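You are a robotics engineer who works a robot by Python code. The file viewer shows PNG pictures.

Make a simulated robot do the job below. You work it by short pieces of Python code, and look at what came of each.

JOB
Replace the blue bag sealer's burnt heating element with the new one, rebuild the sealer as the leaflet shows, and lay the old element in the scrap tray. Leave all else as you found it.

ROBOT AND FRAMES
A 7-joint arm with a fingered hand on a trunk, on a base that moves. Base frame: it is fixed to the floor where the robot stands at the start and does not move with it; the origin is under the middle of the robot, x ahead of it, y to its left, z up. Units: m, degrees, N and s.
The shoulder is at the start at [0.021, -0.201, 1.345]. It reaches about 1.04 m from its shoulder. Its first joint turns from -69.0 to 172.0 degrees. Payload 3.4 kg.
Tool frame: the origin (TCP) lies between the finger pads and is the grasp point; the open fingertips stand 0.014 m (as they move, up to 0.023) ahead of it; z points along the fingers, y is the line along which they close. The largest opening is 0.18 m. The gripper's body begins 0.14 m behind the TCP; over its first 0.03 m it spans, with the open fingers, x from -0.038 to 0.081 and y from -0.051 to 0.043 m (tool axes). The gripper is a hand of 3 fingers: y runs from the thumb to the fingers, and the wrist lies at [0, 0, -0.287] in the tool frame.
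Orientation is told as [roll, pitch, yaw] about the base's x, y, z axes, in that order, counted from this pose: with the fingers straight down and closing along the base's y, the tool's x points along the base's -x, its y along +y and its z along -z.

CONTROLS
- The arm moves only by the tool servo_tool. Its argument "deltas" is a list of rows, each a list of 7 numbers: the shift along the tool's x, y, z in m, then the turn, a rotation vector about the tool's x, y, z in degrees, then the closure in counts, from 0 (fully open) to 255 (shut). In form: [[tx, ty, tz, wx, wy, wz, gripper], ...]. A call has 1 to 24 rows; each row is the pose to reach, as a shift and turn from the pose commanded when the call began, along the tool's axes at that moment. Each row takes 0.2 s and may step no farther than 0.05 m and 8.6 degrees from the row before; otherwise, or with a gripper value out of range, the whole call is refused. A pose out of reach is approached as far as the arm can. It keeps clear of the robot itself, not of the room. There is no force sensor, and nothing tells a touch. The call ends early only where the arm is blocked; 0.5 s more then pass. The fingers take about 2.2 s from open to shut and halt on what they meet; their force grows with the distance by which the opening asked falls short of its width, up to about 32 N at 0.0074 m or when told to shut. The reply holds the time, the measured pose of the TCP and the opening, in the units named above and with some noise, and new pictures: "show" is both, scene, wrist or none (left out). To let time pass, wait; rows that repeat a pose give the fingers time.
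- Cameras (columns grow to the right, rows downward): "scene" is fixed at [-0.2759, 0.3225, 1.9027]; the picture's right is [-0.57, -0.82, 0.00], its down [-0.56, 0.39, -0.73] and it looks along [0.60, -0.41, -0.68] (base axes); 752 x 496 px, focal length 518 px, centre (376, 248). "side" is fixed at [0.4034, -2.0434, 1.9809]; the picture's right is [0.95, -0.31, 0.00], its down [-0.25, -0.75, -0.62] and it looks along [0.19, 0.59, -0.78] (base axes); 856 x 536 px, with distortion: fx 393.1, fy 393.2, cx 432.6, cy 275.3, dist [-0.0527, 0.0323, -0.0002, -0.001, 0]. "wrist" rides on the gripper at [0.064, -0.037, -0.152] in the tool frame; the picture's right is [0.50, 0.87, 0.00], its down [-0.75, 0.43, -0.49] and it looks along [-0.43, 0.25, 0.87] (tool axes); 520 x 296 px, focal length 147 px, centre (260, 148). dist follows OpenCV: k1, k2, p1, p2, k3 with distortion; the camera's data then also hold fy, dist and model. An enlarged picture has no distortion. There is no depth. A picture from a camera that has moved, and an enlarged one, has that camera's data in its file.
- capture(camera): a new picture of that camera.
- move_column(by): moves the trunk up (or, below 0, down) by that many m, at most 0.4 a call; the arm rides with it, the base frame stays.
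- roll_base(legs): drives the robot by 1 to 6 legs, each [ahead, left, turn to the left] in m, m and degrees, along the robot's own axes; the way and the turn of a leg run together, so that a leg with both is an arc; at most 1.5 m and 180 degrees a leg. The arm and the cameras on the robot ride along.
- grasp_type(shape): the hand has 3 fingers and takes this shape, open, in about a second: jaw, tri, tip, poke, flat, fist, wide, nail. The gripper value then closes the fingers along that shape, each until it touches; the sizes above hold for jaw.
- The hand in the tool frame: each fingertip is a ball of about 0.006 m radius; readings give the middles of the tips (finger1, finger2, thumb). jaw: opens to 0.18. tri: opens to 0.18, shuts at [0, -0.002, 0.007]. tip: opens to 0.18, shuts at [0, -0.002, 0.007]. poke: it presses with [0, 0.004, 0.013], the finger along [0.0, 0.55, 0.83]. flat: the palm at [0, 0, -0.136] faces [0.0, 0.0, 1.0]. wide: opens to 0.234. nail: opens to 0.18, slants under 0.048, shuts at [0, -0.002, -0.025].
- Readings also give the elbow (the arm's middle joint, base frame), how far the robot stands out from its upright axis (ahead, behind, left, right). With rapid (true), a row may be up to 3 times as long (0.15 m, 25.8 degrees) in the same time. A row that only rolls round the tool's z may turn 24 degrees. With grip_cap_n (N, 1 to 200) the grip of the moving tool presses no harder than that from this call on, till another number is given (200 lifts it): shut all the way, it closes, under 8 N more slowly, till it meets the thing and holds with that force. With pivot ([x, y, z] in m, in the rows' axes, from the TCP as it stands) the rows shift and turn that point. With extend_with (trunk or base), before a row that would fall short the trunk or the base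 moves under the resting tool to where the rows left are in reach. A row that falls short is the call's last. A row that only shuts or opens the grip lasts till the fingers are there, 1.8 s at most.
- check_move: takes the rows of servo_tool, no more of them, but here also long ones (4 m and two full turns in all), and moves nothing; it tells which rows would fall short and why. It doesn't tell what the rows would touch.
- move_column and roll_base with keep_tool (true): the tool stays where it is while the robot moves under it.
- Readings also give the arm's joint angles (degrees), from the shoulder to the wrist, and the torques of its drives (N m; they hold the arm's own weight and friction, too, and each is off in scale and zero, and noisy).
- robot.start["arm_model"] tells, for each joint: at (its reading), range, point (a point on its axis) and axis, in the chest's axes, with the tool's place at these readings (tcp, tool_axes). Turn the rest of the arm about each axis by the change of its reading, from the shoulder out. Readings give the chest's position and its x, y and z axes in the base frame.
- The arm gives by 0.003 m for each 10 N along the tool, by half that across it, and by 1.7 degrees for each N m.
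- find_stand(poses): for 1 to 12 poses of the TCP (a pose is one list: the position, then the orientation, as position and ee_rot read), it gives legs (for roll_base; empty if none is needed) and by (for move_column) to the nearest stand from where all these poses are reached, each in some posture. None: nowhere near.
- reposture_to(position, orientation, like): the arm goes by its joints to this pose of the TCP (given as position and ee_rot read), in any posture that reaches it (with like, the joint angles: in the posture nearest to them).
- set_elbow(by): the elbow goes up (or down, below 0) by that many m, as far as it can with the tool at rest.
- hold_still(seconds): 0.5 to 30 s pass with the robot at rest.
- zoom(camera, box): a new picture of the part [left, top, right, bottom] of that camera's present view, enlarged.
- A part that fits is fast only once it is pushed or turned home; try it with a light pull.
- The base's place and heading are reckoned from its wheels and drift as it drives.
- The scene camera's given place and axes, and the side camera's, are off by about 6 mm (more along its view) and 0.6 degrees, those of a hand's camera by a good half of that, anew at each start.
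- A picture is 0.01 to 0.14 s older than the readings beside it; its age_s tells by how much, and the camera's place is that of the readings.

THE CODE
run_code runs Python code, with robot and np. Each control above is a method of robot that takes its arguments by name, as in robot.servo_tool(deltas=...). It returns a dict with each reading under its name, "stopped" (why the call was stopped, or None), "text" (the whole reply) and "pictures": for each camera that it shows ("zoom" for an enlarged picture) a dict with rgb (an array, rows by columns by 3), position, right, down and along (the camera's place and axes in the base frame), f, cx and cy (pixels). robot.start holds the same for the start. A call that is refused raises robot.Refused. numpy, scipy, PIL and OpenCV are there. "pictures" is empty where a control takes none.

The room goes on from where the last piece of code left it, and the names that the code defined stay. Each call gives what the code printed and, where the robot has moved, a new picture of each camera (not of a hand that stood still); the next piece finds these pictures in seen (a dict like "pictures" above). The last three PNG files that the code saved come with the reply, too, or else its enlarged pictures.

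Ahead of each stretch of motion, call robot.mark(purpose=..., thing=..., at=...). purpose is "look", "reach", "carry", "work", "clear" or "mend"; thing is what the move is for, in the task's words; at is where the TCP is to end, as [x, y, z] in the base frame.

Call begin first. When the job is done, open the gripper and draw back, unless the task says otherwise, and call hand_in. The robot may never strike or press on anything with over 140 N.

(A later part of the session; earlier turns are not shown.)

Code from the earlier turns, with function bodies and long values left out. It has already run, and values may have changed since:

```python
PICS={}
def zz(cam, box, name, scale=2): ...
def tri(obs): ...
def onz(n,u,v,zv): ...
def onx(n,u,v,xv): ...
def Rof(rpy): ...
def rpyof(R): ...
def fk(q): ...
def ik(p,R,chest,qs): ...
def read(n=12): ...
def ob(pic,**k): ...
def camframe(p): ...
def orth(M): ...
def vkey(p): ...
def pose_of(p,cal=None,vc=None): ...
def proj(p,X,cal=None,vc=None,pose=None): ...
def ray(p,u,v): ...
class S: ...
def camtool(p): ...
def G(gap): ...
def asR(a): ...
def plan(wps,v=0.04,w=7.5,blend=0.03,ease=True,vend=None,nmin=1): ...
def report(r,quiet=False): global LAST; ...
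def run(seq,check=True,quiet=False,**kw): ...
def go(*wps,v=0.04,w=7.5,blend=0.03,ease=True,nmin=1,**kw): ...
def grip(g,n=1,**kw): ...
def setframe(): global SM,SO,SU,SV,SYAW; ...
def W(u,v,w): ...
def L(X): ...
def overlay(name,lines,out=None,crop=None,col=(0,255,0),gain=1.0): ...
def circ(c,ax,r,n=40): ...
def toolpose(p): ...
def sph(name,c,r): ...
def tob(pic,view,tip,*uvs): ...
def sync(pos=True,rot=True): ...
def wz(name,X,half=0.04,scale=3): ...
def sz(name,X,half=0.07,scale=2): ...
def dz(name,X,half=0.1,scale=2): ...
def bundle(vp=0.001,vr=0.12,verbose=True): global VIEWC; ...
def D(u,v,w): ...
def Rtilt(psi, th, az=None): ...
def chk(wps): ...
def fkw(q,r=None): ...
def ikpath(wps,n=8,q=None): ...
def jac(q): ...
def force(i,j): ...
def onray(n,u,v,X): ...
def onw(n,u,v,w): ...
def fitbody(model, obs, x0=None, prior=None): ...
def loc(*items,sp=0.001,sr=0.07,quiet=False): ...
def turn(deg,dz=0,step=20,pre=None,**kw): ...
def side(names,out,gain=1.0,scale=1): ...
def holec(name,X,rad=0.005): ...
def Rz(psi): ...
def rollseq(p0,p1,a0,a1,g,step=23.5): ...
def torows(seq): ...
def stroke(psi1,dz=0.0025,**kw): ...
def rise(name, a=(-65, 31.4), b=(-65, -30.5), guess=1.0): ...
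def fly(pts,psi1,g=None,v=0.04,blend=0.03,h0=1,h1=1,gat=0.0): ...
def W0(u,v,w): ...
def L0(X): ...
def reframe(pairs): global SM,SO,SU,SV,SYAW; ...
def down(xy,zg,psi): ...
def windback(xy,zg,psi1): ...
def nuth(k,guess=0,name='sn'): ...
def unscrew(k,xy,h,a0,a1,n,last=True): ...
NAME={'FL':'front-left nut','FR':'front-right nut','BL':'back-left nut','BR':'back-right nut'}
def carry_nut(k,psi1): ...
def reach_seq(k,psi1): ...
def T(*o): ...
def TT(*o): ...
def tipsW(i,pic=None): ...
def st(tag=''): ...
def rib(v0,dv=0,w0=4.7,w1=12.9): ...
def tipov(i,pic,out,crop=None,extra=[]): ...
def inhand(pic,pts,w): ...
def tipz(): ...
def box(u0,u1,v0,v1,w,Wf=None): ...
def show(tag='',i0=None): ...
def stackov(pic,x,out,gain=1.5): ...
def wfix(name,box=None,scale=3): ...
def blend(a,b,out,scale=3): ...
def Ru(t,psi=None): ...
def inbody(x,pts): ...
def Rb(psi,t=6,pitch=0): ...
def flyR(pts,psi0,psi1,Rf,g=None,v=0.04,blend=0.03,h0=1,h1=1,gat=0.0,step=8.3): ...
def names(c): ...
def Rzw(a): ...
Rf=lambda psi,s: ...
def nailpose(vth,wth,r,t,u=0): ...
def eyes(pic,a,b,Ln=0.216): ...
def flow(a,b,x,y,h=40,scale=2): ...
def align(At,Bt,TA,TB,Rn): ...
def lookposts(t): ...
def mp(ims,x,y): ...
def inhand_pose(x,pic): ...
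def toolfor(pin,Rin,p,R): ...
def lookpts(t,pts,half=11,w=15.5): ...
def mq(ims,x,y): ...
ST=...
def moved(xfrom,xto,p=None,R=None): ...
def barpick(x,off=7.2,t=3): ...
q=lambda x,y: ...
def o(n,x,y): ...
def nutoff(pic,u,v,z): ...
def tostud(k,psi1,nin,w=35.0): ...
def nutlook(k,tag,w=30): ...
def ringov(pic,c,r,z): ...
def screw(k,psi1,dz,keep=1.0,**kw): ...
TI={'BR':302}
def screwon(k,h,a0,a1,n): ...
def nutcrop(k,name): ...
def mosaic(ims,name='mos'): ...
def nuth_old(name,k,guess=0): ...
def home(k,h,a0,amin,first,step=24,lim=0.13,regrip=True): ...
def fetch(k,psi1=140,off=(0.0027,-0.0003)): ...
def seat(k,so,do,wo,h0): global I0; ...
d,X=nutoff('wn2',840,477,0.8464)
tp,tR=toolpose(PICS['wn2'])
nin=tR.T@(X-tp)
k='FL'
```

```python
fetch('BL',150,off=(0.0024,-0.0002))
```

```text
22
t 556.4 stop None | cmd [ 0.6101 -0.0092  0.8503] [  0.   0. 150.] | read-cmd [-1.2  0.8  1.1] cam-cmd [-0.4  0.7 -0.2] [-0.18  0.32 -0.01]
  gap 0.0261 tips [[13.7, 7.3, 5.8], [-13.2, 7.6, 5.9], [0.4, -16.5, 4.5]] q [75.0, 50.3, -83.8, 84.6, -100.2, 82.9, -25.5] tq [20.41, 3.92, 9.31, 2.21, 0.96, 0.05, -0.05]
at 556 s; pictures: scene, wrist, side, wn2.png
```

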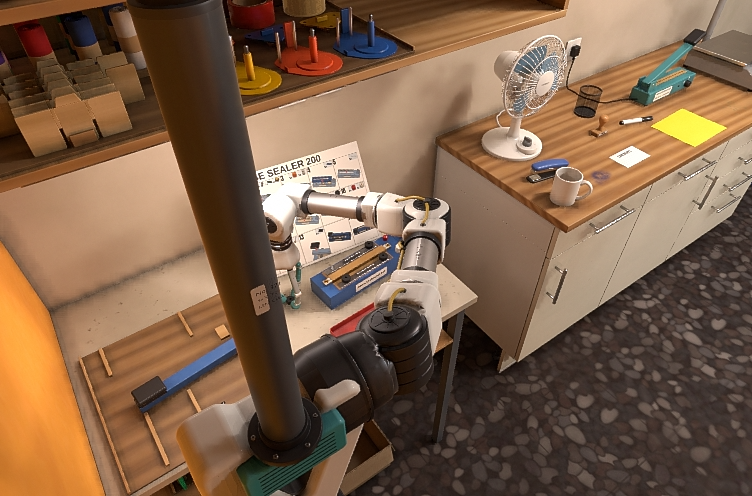

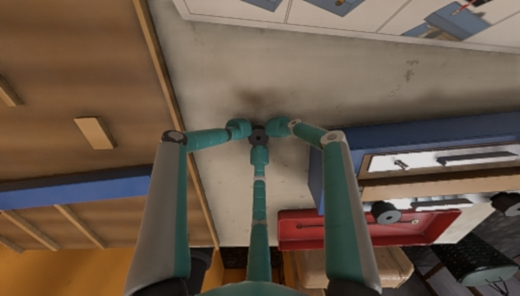

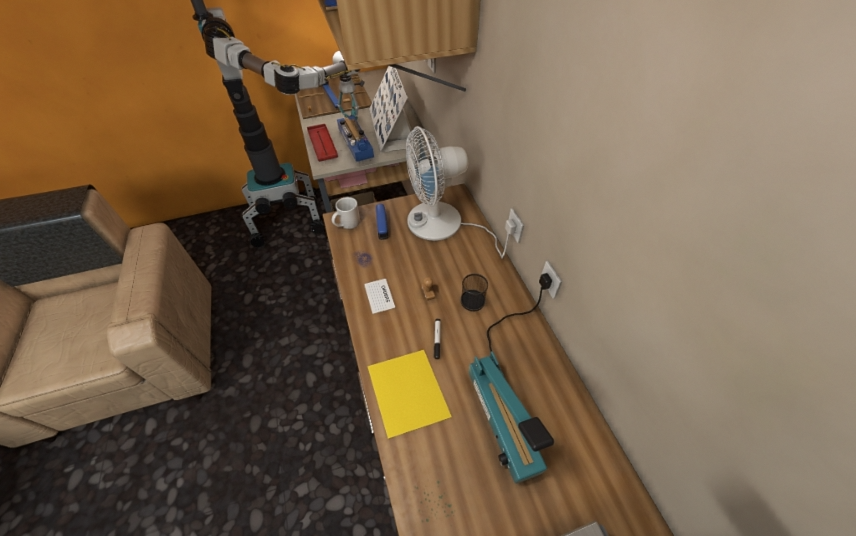

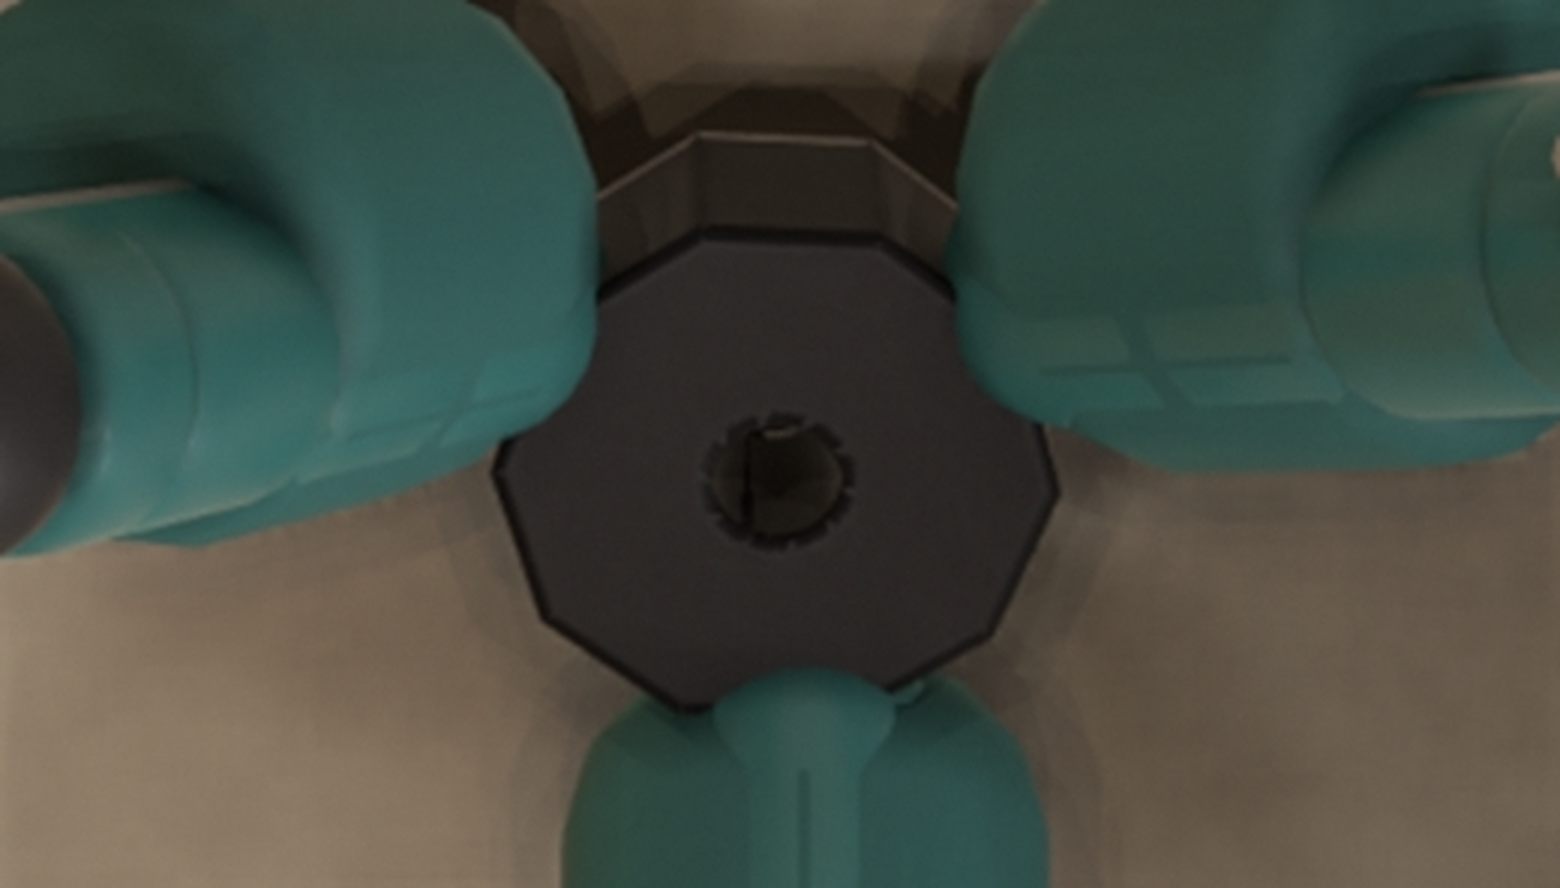

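```python
d,X=nutoff('wn2',777,481,0.8464);tp,tR=toolpose(PICS['wn2']);nin=tR.T@(X-tp);print('in hand',nin*1000)
nin[1]-=0.0014
tostud('BL',272,nin,w=33.5);nutlook('BL','n3')
```

```text
in hand [-0.6211  0.0146  3.723 ]
18
t 560.3 stop None | cmd [ 0.6046 -0.1404  0.924 ] [  0.   0. -88.] | read-cmd [0.  0.8 0.1] cam-cmd [-0.6 -1.  -0.8] [-0.06  0.15  0.24]
  gap 0.026 tips [[13.6, 7.4, 6.2], [-13.2, 7.6, 5.9], [0.4, -16.5, 4.5]] q [81.5, 62.9, -83.0, 82.2, -94.4, 87.7, -163.2] tq [17.55, 3.52, 9.33, 1.23, 1.02, 0.02, -0.08]
at 560 s; pictures: scene, wrist, side, wn3.png, sn3.png, dn3.png
```

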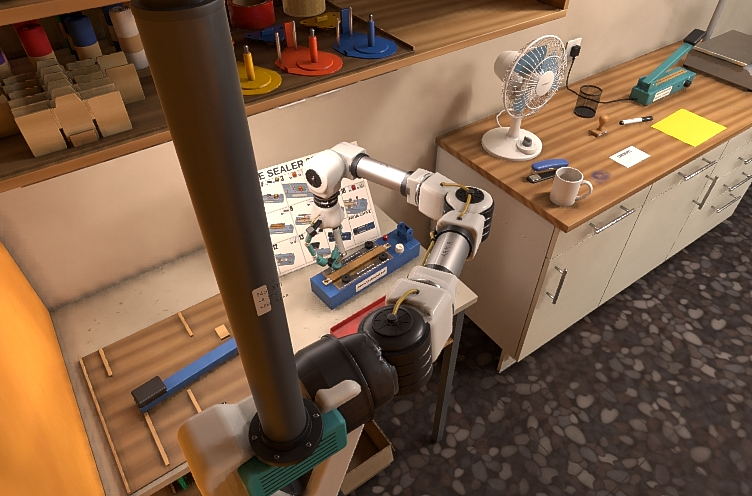

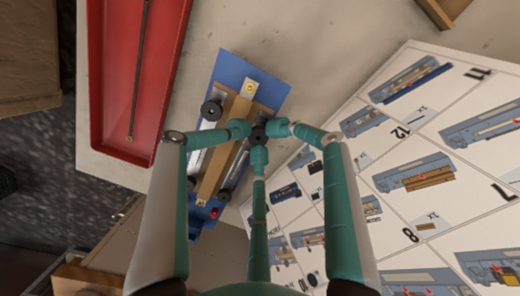

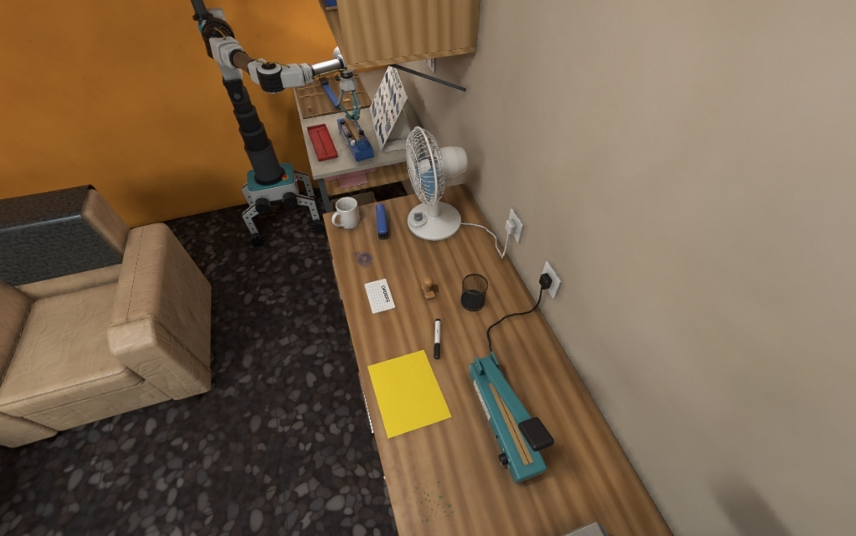

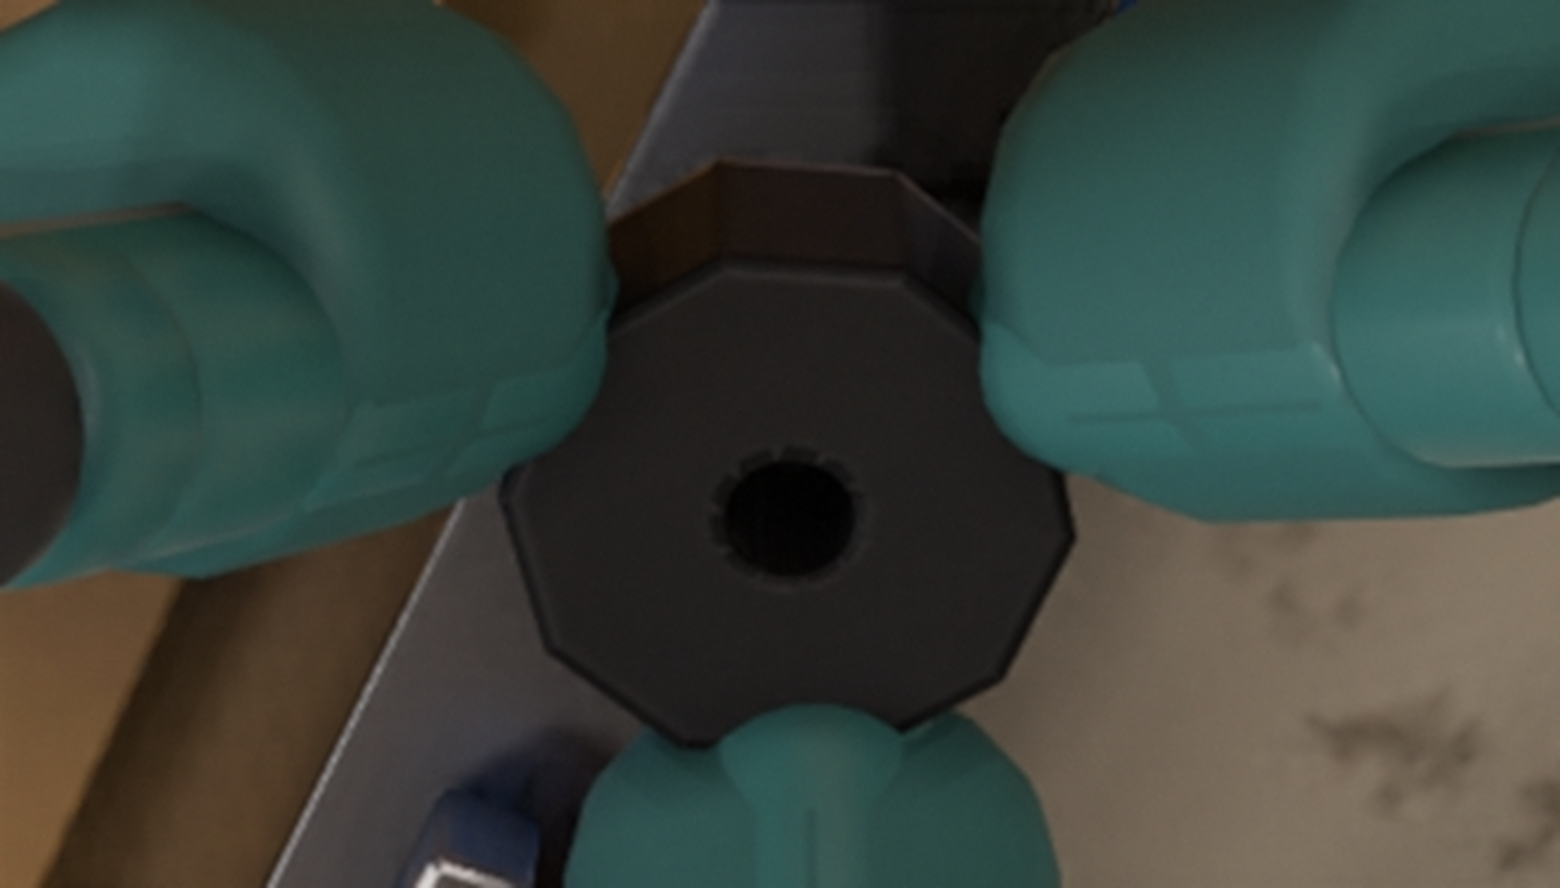

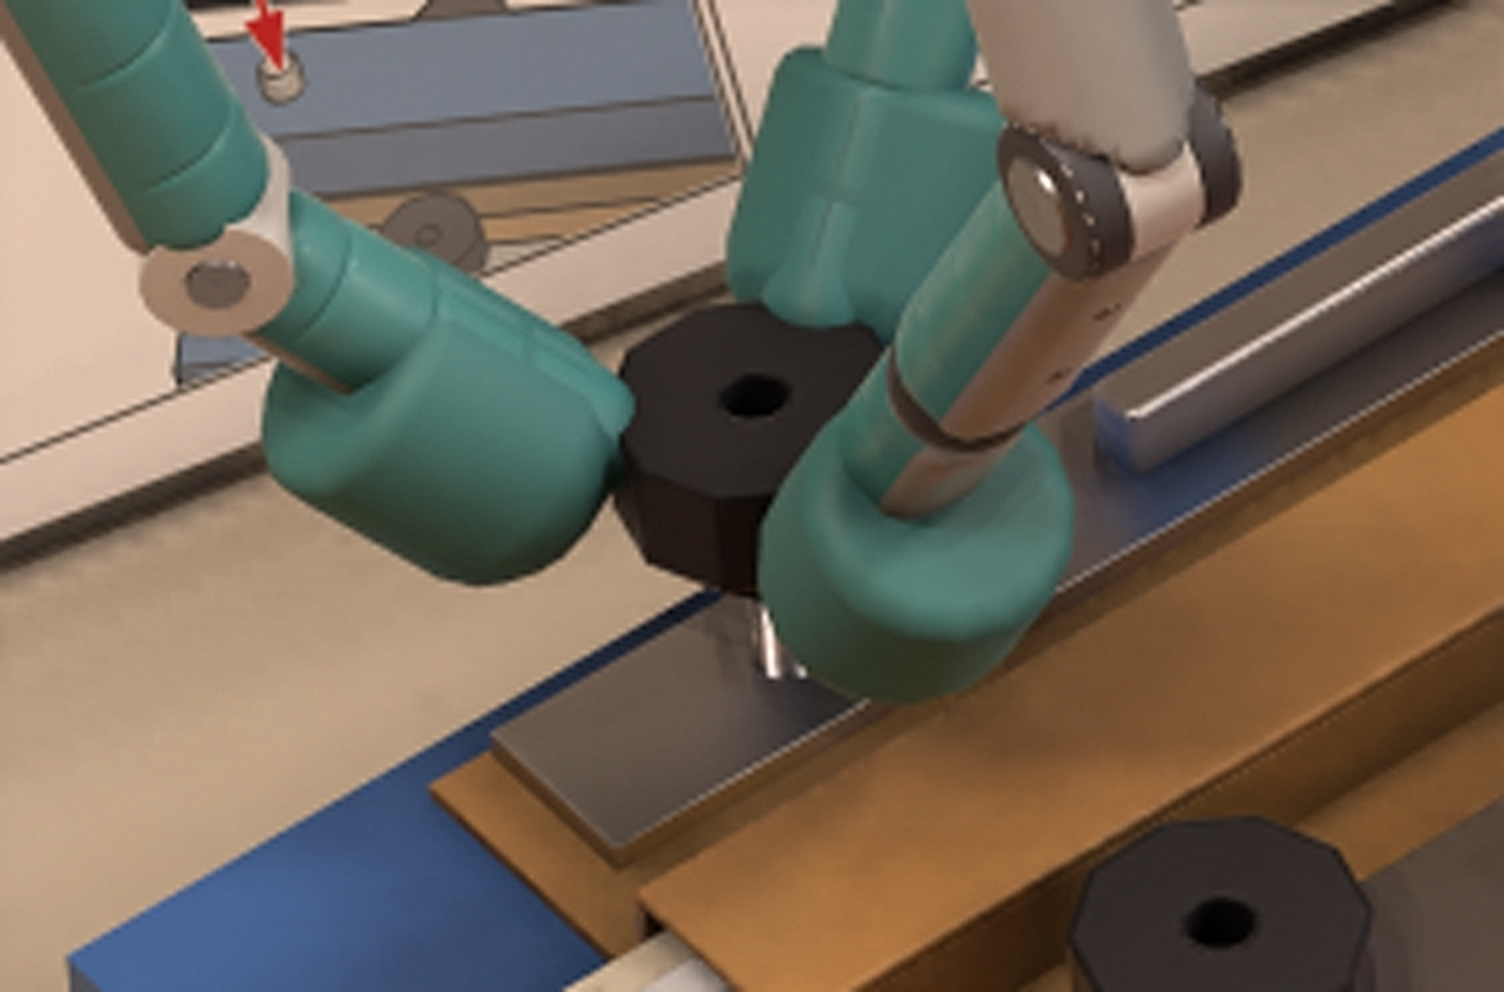

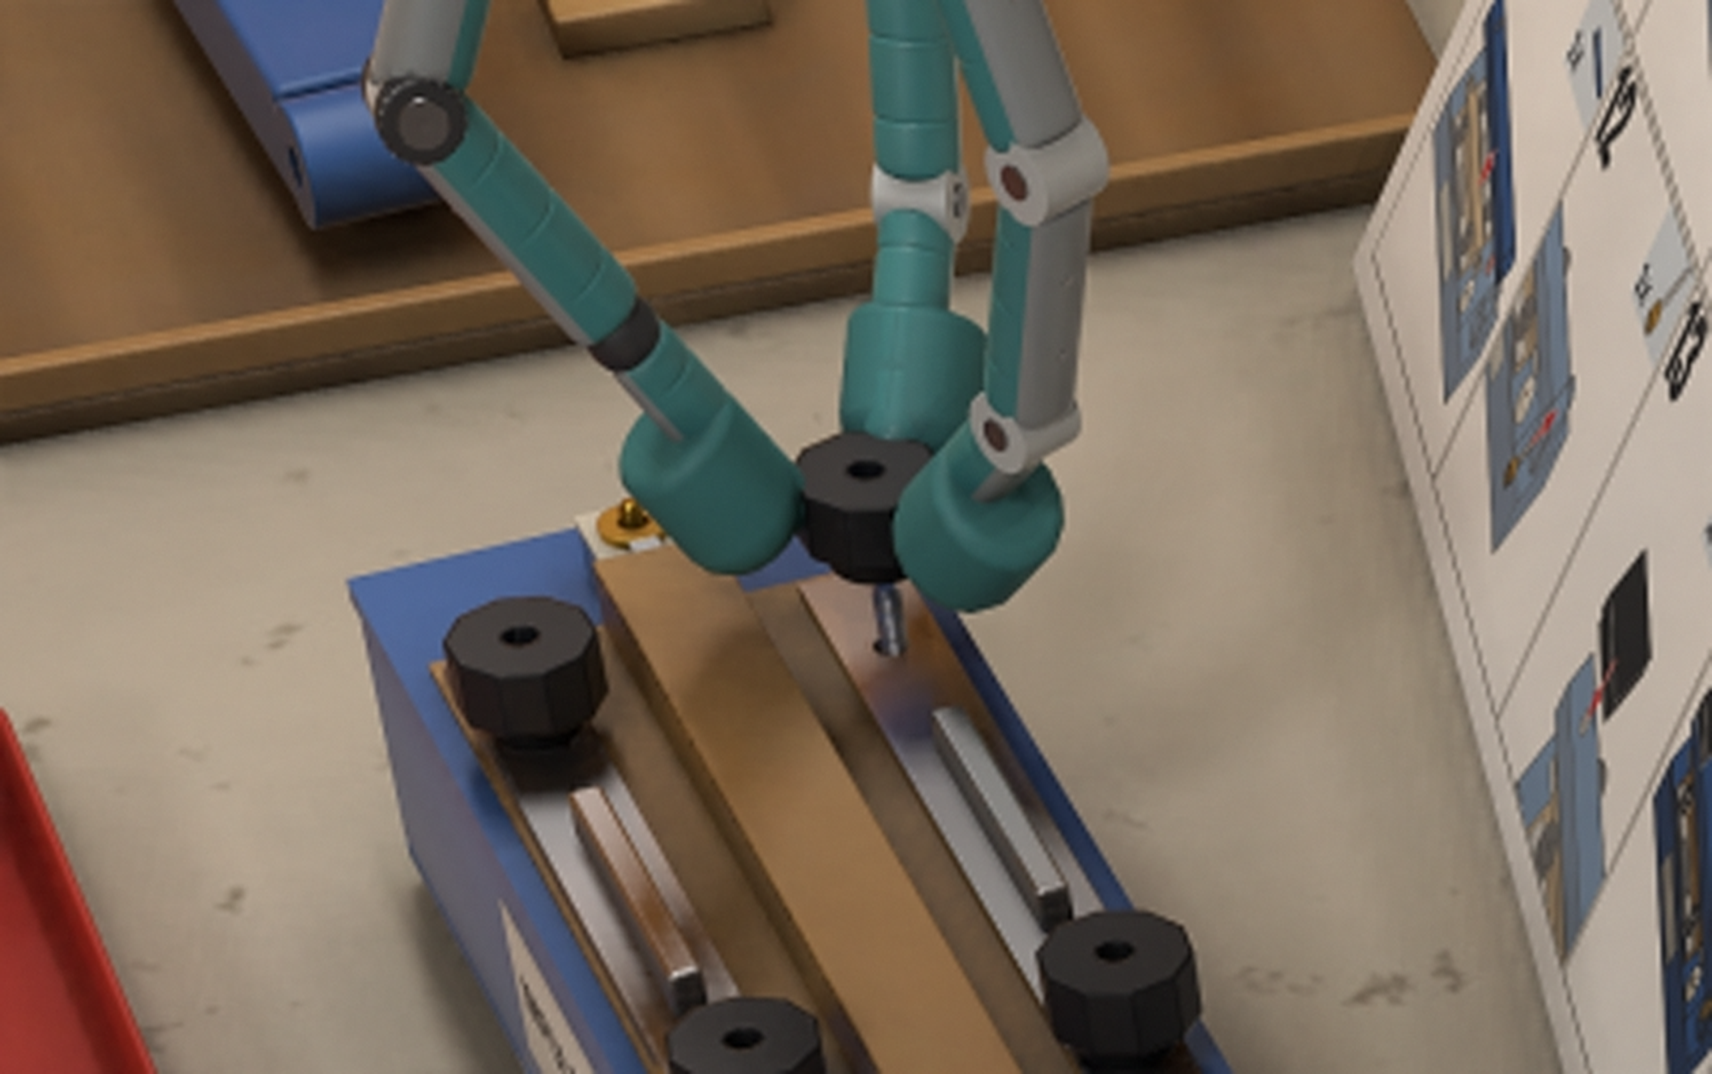

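```python
k='BL'
if seat(k,(755,396),(864,469),(789,518),-0.15):
    hs,e=nuth(k,2.3)
    if 1.8<hs<2.7:
        robot.mark(purpose='work',thing=NAME[k],at=[float(ST[k][0]),float(ST[k][1]),0.9095])
        screw(k,-50,-0.0006,0.9,quiet=True);TI[k]=322;show();h,e=nuth(k,hs-0.7);print(h,e)
        if 0.45<hs-h<1.0: h=screwon(k,h,266,-50,2)
```

```text
bore [-65.73  30.77  36.07] [-65.32  30.91  36.26] [0.0001 0.0001] shift [0.61 0.17 0.  ]
 t 562.1 cmd [-65.   32.5  29.9] read [-67.3  32.1  29.4] cam [-65.4  32.   29.4] [[13.6, 7.4, 6.2], [-13.2, 7.6, 5.9], [-0.7, -15.4, 5.9]] [-0.   0.1  0.1] 0.0246
h (5.24, 0.46)
LOOK
at 562 s; pictures: scene, wrist, side, sn.png
```

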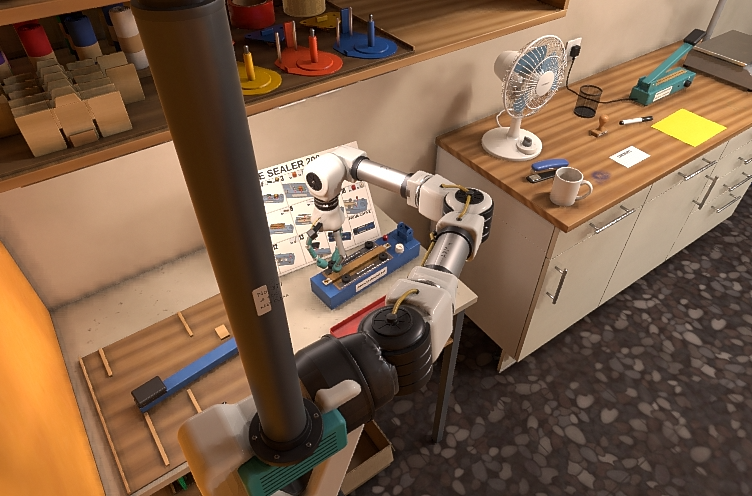

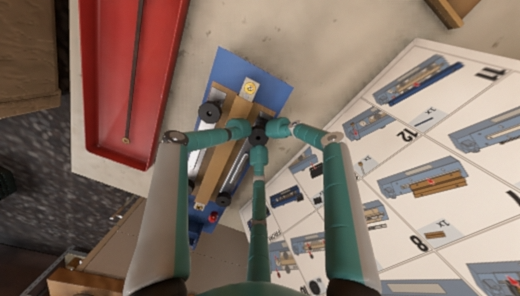

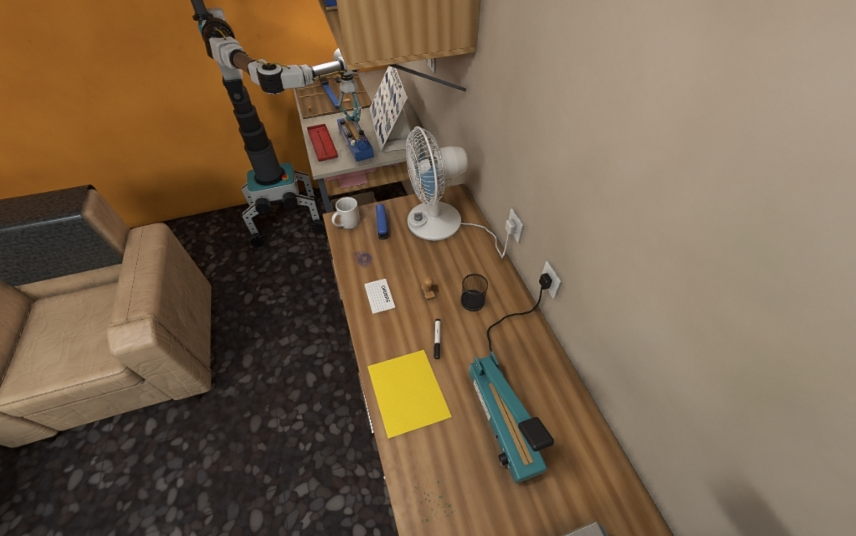

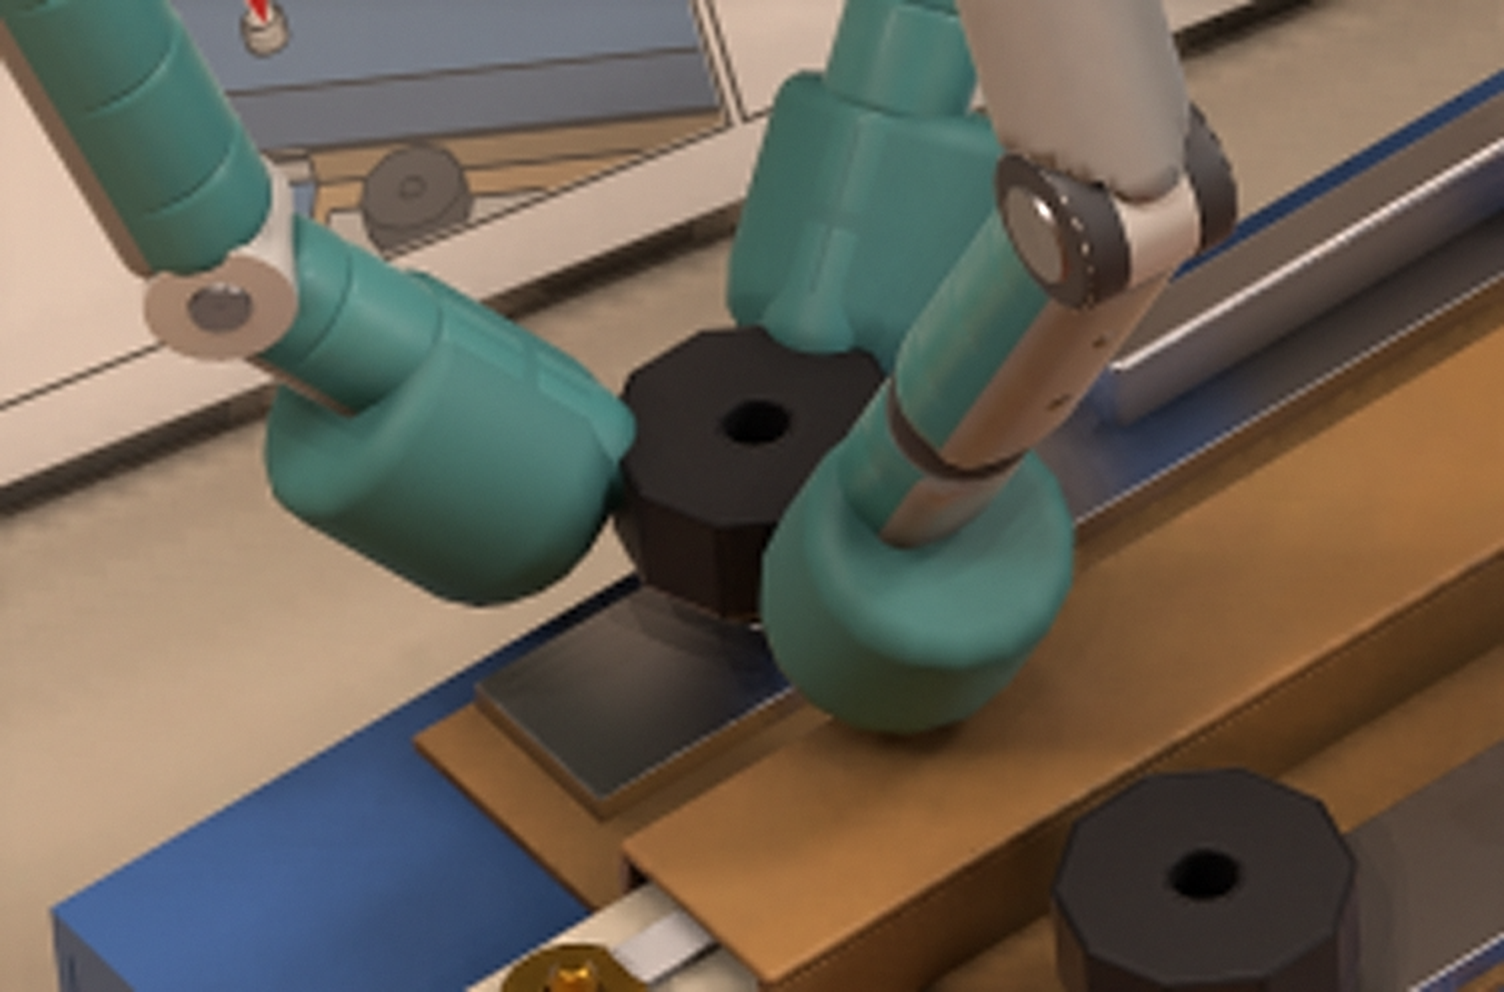

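```python
k='BL';p1=S.p.copy()
run([(p1+D(0,0,-4.3*s),S.R,255) for s in (0.4,0.75,1)],quiet=True);show()
hs,e=nuth(k,2.3);print(hs,e)
if 1.8<hs<2.7:
    robot.mark(purpose='work',thing=NAME[k],at=[float(ST[k][0]),float(ST[k][1]),0.9095])
    screw(k,-50,-0.0007,0.9,quiet=True);TI[k]=322;show();h,e=nuth(k,hs-0.7);print(h,e)
    if 0.45<hs-h<1.0: h=screwon(k,h,266,-50,2)
```

```text
t 562.9 cmd [-65.   32.5  25.6] read [-66.4  33.6  26.7] cam [-65.9  32.6  25.9] [[13.6, 7.4, 6.2], [-13.2, 7.6, 5.9], [-0.7, -15.4, 5.9]] [ 0.9  0.9 -0.6] 0.0245
1.94 0.05
 t 566.5 cmd [-66.   32.1  24.9] read [-67.9  34.4  25.2] cam [-66.   34.3  24.8] [[10.3, 9.1, 5.1], [-11.0, 8.0, 5.5], [0.1, -17.4, 6.5]] [-0.4 -4.1 -0.9] 0.0259
1.38 0.08
BL 638 h 0.62 0.05 [0.4 0.1 0.1] 0.026 q7 158.4 tq7 -0.11 -0.01 [[13.0, 7.9, 4.9], [-15.3, 7.9, 6.0], [0.1, -14.7, 5.1]]
BL 954 h -0.1 0.08 [-1.3  0.9  1.8] 0.0267 q7 158.6 tq7 -0.09 -0.02 [[12.7, 8.3, 5.3], [-14.9, 8.5, 6.4], [-0.3, -13.7, 5.3]]
at 582 s; pictures: scene, wrist, side, sn.png
```

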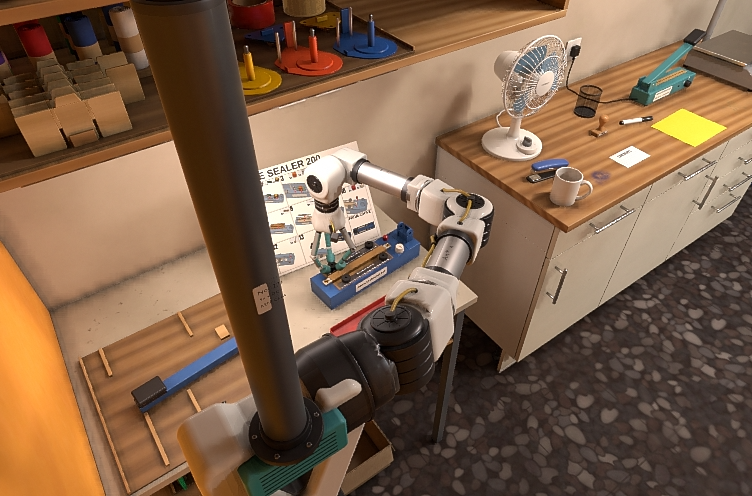

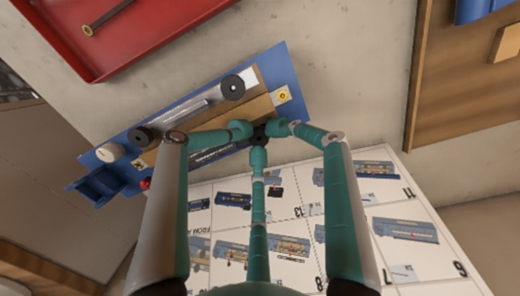

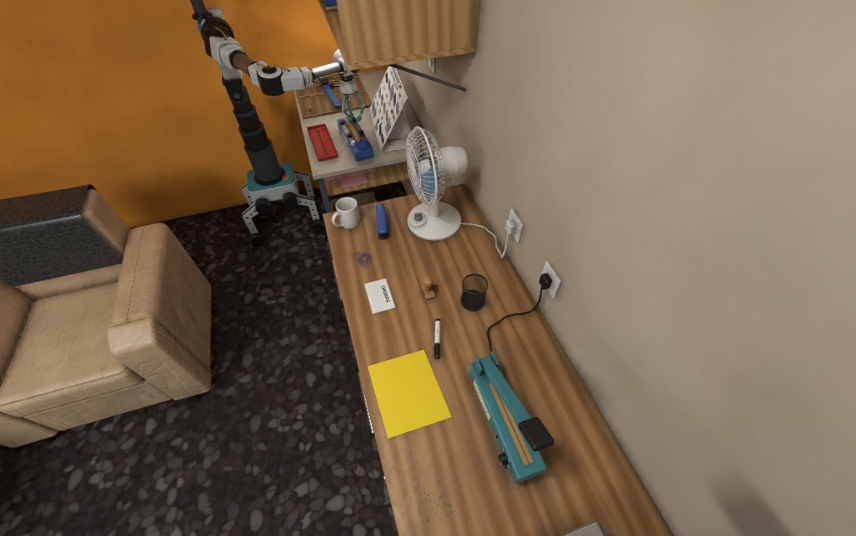

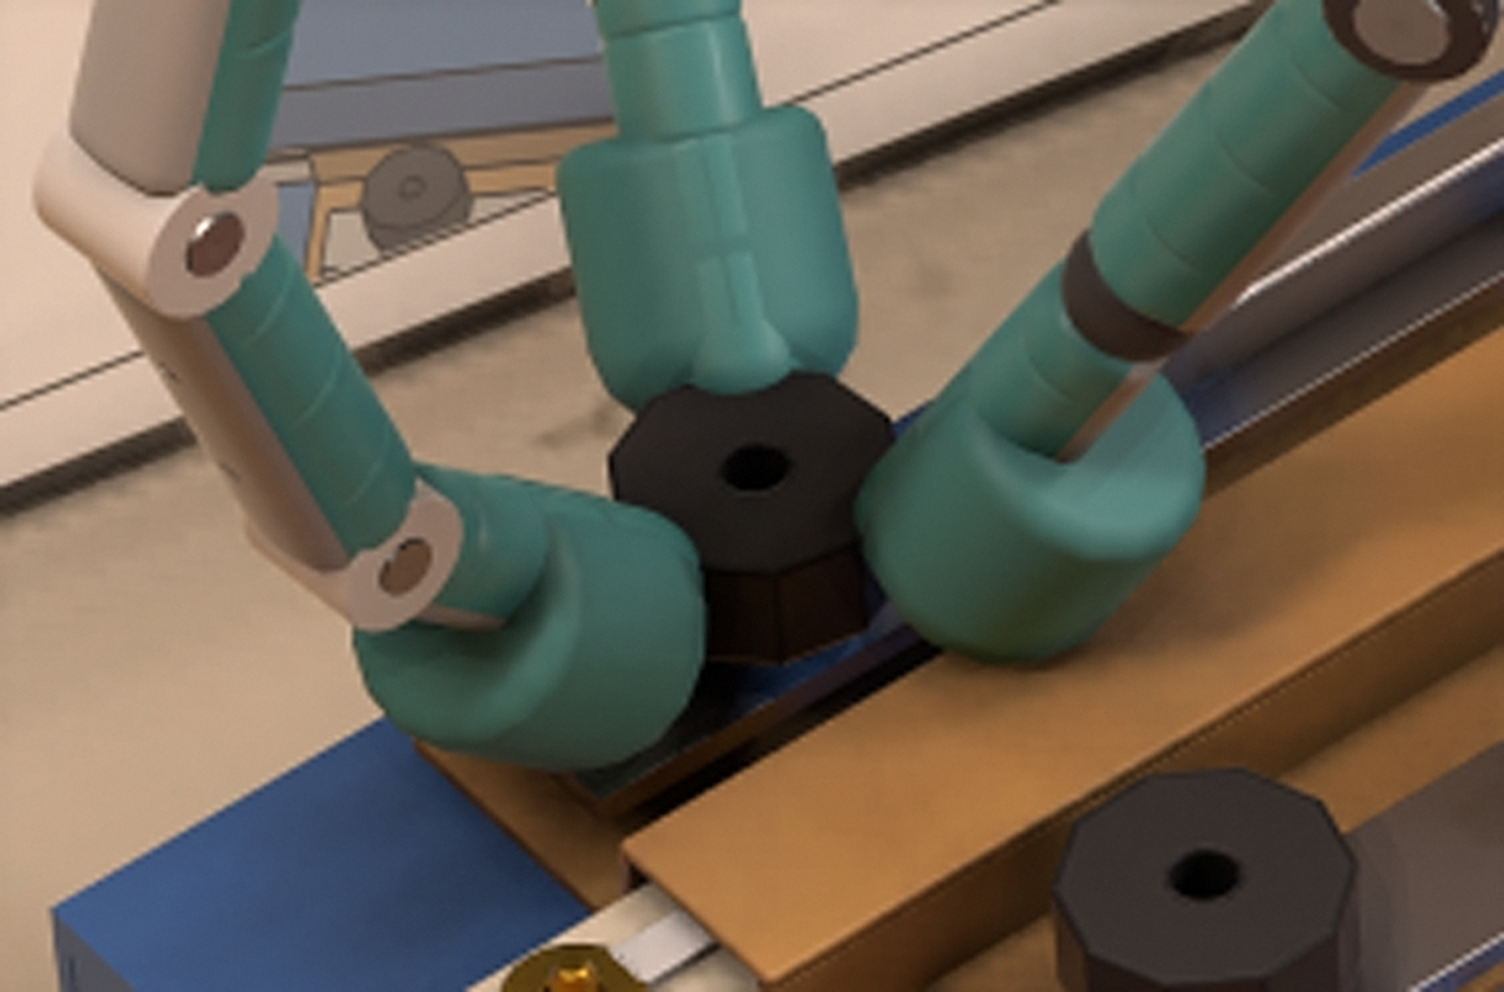

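```python
home('BL',0.0,266,-10,212,step=20,lim=0.11)
```

```text
1166 54 tq7 0.02 q7 54.8 [[12.9, 7.1, 5.5], [-13.8, 8.9, 5.8], [0.1, -14.7, 4.6]] (-0.64, 0.03)
1186 34 tq7 0.07 q7 74.8 [[12.9, 7.1, 5.5], [-13.7, 8.2, 4.8], [0.1, -14.7, 4.6]] (-0.68, 0.05)
at 591 s; pictures: scene, wrist, side, nc.png, sn.png, mos.png
```

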